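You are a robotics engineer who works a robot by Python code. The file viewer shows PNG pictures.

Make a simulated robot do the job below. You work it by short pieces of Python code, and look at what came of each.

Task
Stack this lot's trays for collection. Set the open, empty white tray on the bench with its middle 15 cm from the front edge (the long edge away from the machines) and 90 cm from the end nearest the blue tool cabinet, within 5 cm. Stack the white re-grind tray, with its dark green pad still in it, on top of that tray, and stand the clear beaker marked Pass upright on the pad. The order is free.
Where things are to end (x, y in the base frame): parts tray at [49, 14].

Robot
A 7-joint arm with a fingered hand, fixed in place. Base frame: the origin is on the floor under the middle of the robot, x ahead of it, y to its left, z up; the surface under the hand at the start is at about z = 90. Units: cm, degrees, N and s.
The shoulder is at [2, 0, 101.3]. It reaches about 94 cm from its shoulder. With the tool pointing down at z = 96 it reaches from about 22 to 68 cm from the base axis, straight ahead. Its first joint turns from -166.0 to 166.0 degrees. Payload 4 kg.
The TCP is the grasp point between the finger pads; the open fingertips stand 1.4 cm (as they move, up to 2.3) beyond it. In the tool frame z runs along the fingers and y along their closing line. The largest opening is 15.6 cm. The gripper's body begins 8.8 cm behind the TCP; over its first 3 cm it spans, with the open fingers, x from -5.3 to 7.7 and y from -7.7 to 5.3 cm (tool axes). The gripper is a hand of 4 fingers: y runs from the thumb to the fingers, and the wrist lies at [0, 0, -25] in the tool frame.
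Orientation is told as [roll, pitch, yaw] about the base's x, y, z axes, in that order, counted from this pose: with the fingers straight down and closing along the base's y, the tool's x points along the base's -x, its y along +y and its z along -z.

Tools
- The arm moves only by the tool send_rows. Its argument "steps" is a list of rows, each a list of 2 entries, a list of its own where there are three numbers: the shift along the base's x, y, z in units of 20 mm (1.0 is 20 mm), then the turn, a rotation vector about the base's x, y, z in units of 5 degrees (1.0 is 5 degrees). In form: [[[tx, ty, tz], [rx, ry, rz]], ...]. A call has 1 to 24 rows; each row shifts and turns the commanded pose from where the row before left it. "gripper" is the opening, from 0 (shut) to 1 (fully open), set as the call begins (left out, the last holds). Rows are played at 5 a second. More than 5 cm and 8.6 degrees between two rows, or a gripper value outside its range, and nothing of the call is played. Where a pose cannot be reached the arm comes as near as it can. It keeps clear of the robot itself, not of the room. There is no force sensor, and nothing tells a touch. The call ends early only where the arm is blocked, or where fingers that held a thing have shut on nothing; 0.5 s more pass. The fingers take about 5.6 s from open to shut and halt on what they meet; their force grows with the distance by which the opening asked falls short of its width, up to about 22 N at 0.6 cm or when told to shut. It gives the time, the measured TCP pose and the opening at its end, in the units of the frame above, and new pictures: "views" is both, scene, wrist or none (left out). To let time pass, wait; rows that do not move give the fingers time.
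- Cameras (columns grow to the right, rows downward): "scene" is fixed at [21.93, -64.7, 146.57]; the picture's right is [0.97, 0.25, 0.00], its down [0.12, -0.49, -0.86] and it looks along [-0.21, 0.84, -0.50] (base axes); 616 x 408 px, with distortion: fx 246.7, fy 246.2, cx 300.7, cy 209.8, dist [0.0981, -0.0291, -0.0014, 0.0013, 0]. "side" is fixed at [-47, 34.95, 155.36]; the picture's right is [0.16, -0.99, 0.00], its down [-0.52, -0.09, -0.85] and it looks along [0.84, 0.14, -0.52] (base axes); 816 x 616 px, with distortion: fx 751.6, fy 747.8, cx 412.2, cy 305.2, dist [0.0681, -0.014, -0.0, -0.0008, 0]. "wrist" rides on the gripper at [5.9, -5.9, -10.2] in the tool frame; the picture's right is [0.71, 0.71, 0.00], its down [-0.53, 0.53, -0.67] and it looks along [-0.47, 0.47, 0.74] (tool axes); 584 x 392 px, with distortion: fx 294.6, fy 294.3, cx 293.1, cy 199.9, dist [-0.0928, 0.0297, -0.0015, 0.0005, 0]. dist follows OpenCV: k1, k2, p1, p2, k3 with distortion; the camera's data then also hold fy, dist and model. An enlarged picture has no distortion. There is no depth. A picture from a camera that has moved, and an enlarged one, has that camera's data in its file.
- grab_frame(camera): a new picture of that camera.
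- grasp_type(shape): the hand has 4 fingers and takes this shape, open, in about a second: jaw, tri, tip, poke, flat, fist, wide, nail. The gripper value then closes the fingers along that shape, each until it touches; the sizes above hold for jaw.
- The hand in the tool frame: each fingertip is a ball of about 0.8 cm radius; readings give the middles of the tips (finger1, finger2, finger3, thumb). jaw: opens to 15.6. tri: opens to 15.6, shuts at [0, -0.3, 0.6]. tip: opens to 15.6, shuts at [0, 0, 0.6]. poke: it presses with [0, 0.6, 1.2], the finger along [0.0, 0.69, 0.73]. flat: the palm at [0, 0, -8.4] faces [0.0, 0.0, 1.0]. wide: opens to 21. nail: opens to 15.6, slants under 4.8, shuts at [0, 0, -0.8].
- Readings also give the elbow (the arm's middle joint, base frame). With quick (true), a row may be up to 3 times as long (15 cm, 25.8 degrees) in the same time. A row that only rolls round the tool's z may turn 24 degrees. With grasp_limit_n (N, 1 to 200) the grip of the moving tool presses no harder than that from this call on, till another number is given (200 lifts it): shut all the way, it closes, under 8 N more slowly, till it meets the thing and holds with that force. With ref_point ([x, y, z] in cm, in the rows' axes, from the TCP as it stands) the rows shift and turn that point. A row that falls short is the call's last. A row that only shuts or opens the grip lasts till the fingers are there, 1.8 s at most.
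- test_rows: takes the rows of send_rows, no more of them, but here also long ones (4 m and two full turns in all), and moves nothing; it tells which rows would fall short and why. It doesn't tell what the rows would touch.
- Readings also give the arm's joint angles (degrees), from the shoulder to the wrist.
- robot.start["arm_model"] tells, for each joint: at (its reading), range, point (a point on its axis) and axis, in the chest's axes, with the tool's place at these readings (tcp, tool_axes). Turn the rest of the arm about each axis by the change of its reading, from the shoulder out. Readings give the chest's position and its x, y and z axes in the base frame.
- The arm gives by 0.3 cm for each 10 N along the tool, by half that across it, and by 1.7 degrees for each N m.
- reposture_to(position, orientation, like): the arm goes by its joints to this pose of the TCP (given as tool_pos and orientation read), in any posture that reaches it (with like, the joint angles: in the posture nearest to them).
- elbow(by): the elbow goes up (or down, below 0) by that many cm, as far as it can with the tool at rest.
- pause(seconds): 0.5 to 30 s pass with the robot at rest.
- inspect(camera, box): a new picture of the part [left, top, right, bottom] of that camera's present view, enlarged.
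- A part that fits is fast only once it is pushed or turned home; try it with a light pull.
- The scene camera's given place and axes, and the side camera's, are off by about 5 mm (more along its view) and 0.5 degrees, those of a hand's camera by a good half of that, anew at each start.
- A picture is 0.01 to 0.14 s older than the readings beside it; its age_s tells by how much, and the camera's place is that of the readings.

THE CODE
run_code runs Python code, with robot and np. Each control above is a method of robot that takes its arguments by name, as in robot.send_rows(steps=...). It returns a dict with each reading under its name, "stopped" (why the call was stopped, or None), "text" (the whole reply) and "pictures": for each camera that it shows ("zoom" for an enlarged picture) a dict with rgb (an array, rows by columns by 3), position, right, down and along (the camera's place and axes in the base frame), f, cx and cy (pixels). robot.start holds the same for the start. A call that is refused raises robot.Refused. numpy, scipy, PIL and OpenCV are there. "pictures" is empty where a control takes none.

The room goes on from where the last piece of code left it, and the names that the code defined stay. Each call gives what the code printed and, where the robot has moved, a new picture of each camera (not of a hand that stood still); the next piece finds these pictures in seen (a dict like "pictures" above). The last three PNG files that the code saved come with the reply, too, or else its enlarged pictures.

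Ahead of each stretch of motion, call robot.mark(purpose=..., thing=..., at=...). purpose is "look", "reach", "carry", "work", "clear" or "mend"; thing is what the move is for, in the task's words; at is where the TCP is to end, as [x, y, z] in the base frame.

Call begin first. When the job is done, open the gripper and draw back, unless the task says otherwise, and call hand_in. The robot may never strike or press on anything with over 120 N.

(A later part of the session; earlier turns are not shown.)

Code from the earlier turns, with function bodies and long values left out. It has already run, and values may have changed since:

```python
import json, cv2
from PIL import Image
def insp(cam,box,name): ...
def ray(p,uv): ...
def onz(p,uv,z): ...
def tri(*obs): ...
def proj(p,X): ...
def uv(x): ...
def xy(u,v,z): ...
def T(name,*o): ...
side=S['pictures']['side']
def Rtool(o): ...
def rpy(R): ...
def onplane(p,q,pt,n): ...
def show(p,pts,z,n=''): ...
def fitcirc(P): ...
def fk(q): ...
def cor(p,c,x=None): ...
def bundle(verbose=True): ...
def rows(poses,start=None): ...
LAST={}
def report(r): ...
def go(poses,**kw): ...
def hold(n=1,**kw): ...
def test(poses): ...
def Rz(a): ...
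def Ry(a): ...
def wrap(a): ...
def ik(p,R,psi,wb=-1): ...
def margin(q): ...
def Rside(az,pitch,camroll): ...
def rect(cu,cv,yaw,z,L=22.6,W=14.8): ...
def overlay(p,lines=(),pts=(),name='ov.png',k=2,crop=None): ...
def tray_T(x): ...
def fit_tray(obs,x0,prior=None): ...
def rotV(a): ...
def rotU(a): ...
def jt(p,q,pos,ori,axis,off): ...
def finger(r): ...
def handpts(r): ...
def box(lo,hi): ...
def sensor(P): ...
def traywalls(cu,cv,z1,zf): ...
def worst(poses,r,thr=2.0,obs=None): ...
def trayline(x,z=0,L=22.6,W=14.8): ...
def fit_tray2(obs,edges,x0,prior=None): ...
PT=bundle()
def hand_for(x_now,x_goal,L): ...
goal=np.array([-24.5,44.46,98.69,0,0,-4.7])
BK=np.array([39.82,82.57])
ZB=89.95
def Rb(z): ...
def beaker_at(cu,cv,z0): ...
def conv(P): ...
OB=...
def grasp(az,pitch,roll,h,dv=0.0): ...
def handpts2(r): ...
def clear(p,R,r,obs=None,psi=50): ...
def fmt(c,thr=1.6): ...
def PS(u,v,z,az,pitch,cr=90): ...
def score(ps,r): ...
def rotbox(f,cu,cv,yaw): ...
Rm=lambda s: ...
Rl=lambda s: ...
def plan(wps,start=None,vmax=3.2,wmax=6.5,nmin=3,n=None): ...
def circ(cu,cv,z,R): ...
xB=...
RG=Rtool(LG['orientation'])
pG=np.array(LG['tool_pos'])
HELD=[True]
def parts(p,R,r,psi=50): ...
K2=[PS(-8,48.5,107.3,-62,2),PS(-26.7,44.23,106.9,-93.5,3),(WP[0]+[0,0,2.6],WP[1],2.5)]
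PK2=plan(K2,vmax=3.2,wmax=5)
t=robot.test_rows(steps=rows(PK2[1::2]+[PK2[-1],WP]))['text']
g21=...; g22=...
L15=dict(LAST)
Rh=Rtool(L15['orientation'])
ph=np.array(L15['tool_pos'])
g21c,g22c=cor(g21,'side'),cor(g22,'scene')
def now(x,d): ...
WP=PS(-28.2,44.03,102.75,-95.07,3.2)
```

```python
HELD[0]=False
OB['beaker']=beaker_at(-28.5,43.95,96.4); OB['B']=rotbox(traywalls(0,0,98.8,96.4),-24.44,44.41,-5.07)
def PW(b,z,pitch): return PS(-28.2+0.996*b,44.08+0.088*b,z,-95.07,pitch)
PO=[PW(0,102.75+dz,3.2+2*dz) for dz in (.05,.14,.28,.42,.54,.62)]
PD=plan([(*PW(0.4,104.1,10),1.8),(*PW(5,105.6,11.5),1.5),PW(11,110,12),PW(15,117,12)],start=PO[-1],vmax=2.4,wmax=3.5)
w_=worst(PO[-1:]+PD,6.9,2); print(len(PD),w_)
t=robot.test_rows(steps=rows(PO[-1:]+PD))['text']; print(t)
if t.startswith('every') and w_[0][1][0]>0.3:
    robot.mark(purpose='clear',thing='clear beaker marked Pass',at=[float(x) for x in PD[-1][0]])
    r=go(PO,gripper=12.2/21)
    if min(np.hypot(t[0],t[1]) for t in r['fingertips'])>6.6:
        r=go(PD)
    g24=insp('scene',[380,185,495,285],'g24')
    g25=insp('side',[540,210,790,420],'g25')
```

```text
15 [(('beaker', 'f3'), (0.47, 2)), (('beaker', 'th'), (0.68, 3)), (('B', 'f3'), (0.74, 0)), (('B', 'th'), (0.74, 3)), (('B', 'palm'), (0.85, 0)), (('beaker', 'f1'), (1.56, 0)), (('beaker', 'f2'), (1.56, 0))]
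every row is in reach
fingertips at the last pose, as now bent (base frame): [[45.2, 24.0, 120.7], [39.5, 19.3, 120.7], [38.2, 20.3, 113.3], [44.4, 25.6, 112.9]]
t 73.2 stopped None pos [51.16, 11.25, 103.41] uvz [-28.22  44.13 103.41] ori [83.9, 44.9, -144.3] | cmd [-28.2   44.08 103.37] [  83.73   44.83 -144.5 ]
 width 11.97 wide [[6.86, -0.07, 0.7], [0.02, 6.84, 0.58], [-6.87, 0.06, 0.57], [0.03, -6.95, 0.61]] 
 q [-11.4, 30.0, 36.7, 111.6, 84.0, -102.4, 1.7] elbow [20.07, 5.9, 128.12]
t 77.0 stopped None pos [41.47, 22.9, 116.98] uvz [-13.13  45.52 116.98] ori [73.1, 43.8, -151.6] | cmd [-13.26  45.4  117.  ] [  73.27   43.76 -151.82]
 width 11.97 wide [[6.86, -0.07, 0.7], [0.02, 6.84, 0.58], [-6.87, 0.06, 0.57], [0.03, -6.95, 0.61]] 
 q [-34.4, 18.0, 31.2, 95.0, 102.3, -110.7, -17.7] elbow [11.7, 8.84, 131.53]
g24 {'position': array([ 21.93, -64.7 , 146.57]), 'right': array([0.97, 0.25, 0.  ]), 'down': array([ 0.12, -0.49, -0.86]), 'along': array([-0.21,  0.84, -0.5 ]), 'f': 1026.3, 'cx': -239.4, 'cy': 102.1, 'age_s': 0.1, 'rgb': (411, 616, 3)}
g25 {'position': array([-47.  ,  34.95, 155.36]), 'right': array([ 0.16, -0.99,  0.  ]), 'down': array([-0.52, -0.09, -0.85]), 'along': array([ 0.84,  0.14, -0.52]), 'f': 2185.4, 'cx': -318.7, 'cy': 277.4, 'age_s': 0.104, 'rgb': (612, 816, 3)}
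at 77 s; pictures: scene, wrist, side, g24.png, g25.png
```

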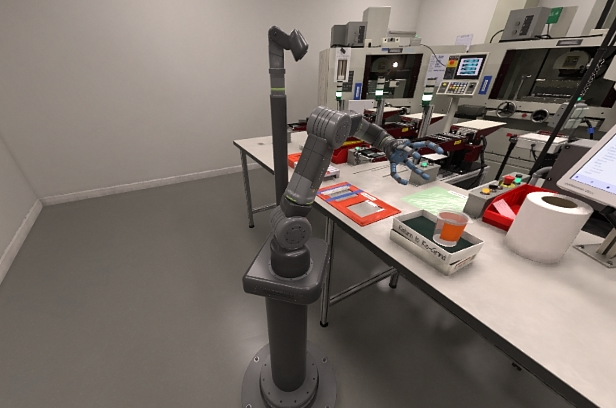

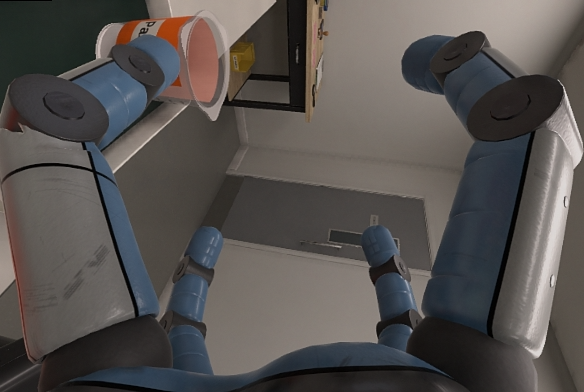

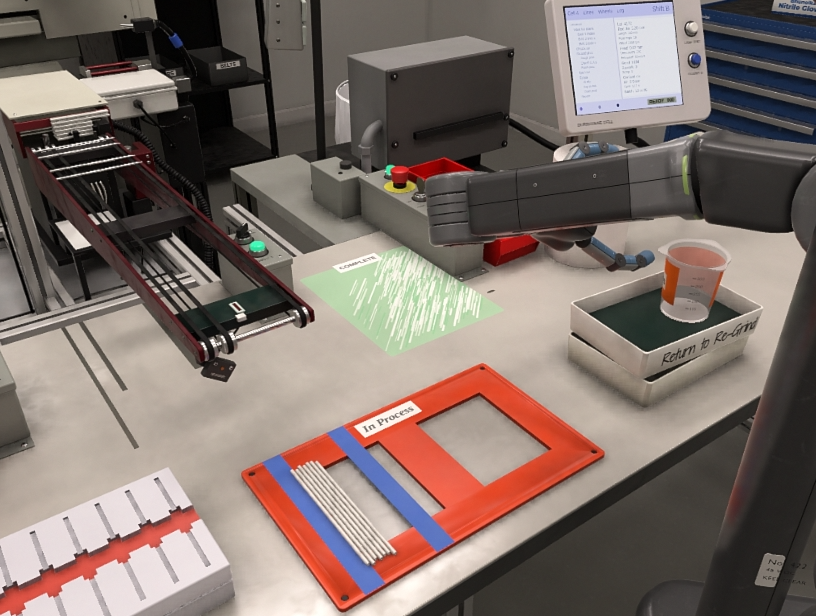

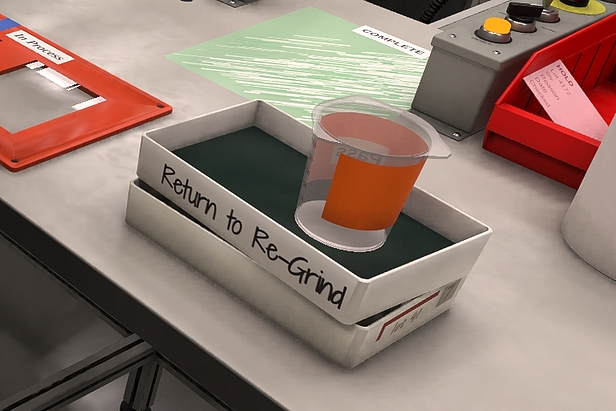

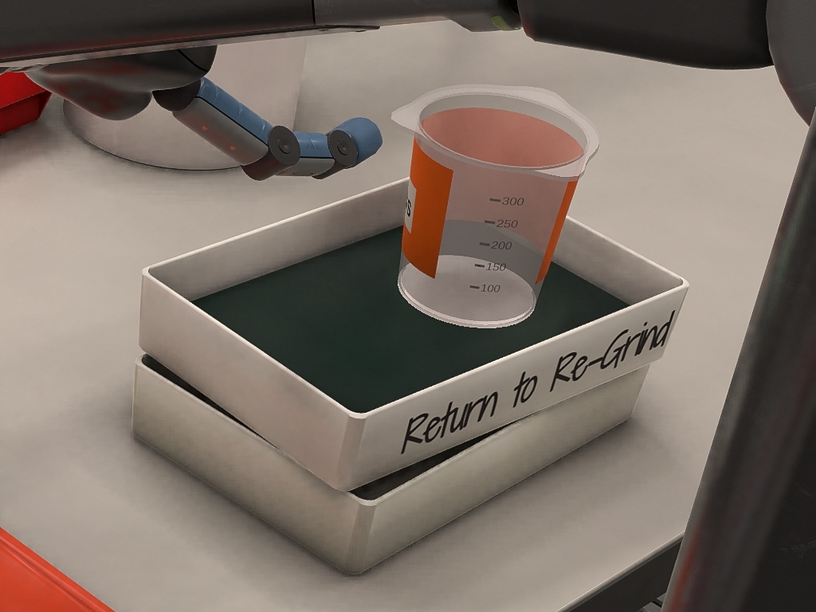

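```python
g24c,g25c=cor(g24,'scene'),cor(g25,'side')
xBf=fit_tray([(g25c,'Afr',(686,283)),(g25c,'Abl',(146,270)),(g25c,'Afl',(358,415)),(g24c,'Afr',(368,281)),(g24c,'Abr',(490,230)),(g24c,'Abl',(258,100)),(g24c,'Afl',(144,134))],goal)
xAf=fit_tray([(g25c,'Abl',(138,361)),(g25c,'Afl',(368,502)),(g24c,'Afl',(132,181)),(g24c,'Afr',(366,327))],[-24.4,44.5,94.33,0,0,0],prior=np.array([0,0,1,1,1,0]))
print('lower tray middle',xy(*xAf[:3]),'front edge v',uv(onz(g25c,(600,584),ZB)))
T('label corner',(g25c,(536,284)),(g24c,(322,218))); T('label top corner',(g25c,(569,182)),(g24c,(340,152)))
print('base',fitcirc(np.array([uv(onz(g25c,q,96.3)) for q in [(399,287),(420,314),(480,329),(520,321),(537,300)]])))
print('rim',fitcirc(np.array([uv(onz(g25c,q,105.6)) for q in [(420,117),(470,94),(540,103),(584,143),(535,168),(460,152)]])))
e=robot.grab_frame(camera='side')['pictures']['side']['rgb'].astype(float); s0=side['rgb'].astype(float)
Image.fromarray(np.uint8(np.clip(np.abs(cv2.GaussianBlur(e*s0[400:].mean()/e[400:].mean()-s0,(3,3),0))*4,0,255))).save('diff.png')
z13=insp('scene',[285,125,385,195],'z13')
```

```text
fit u v z / rot about u v z [-24.49  44.42  98.82   0.18   0.25  -4.82] max res 0.09
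fit u v z / rot about u v z [-24.37  44.51  94.41   0.01   0.     0.72] max res 0.08
lower tray middle [48.71 14.24 94.41] front edge v [-22.44  30.35  89.95]
label corner [48.85  8.37 98.92] uvz [-28.62  40.46  98.92] [0.01, 0.01]
label top corner [ 48.42   8.18 104.99] uvz [-28.45  40.02 104.99] [0.13, 0.13]
base (array([-29.02,  44.26,   3.36]), np.float64(0.13315309616635185))
rim (array([-29.15,  44.32,   3.78]), np.float64(0.136106235152182))
z13 {'position': array([ 21.93, -64.7 , 146.57]), 'right': array([0.97, 0.25, 0.  ]), 'down': array([ 0.12, -0.49, -0.86]), 'along': array([-0.21,  0.84, -0.5 ]), 'f': 1461.5, 'cx': 107.6, 'cy': 497.0, 'age_s': 0.1, 'rgb': (411, 616, 3)}
at 77 s; pictures: diff.png, z13.png
```

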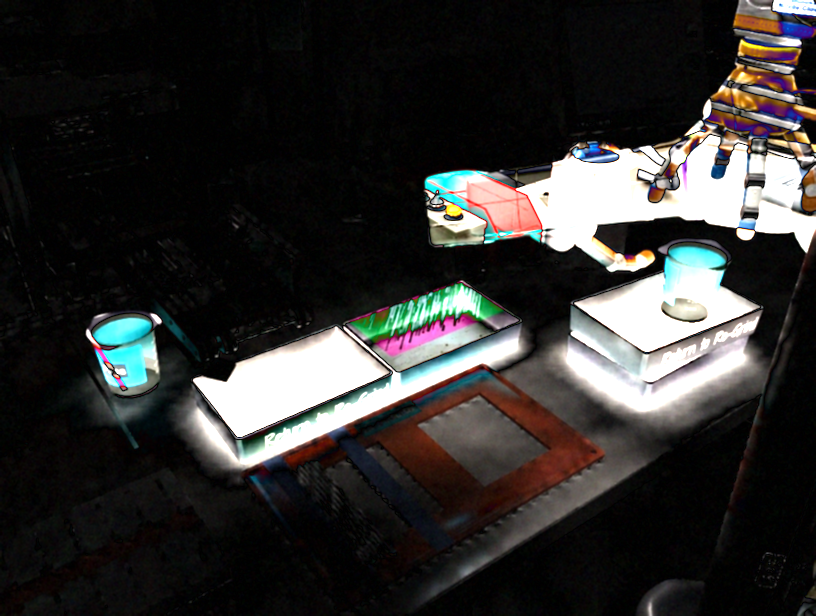

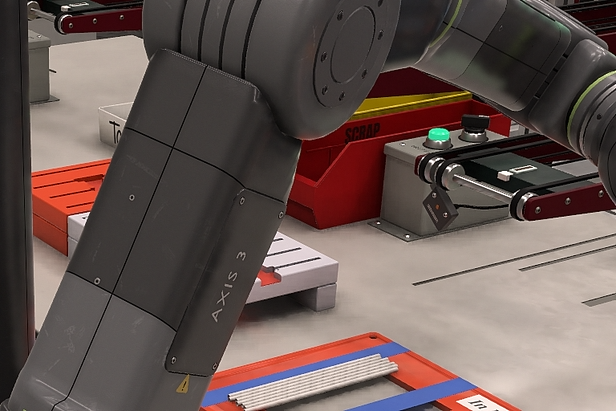

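Request:
hand_in()

```text
Handed in.
```

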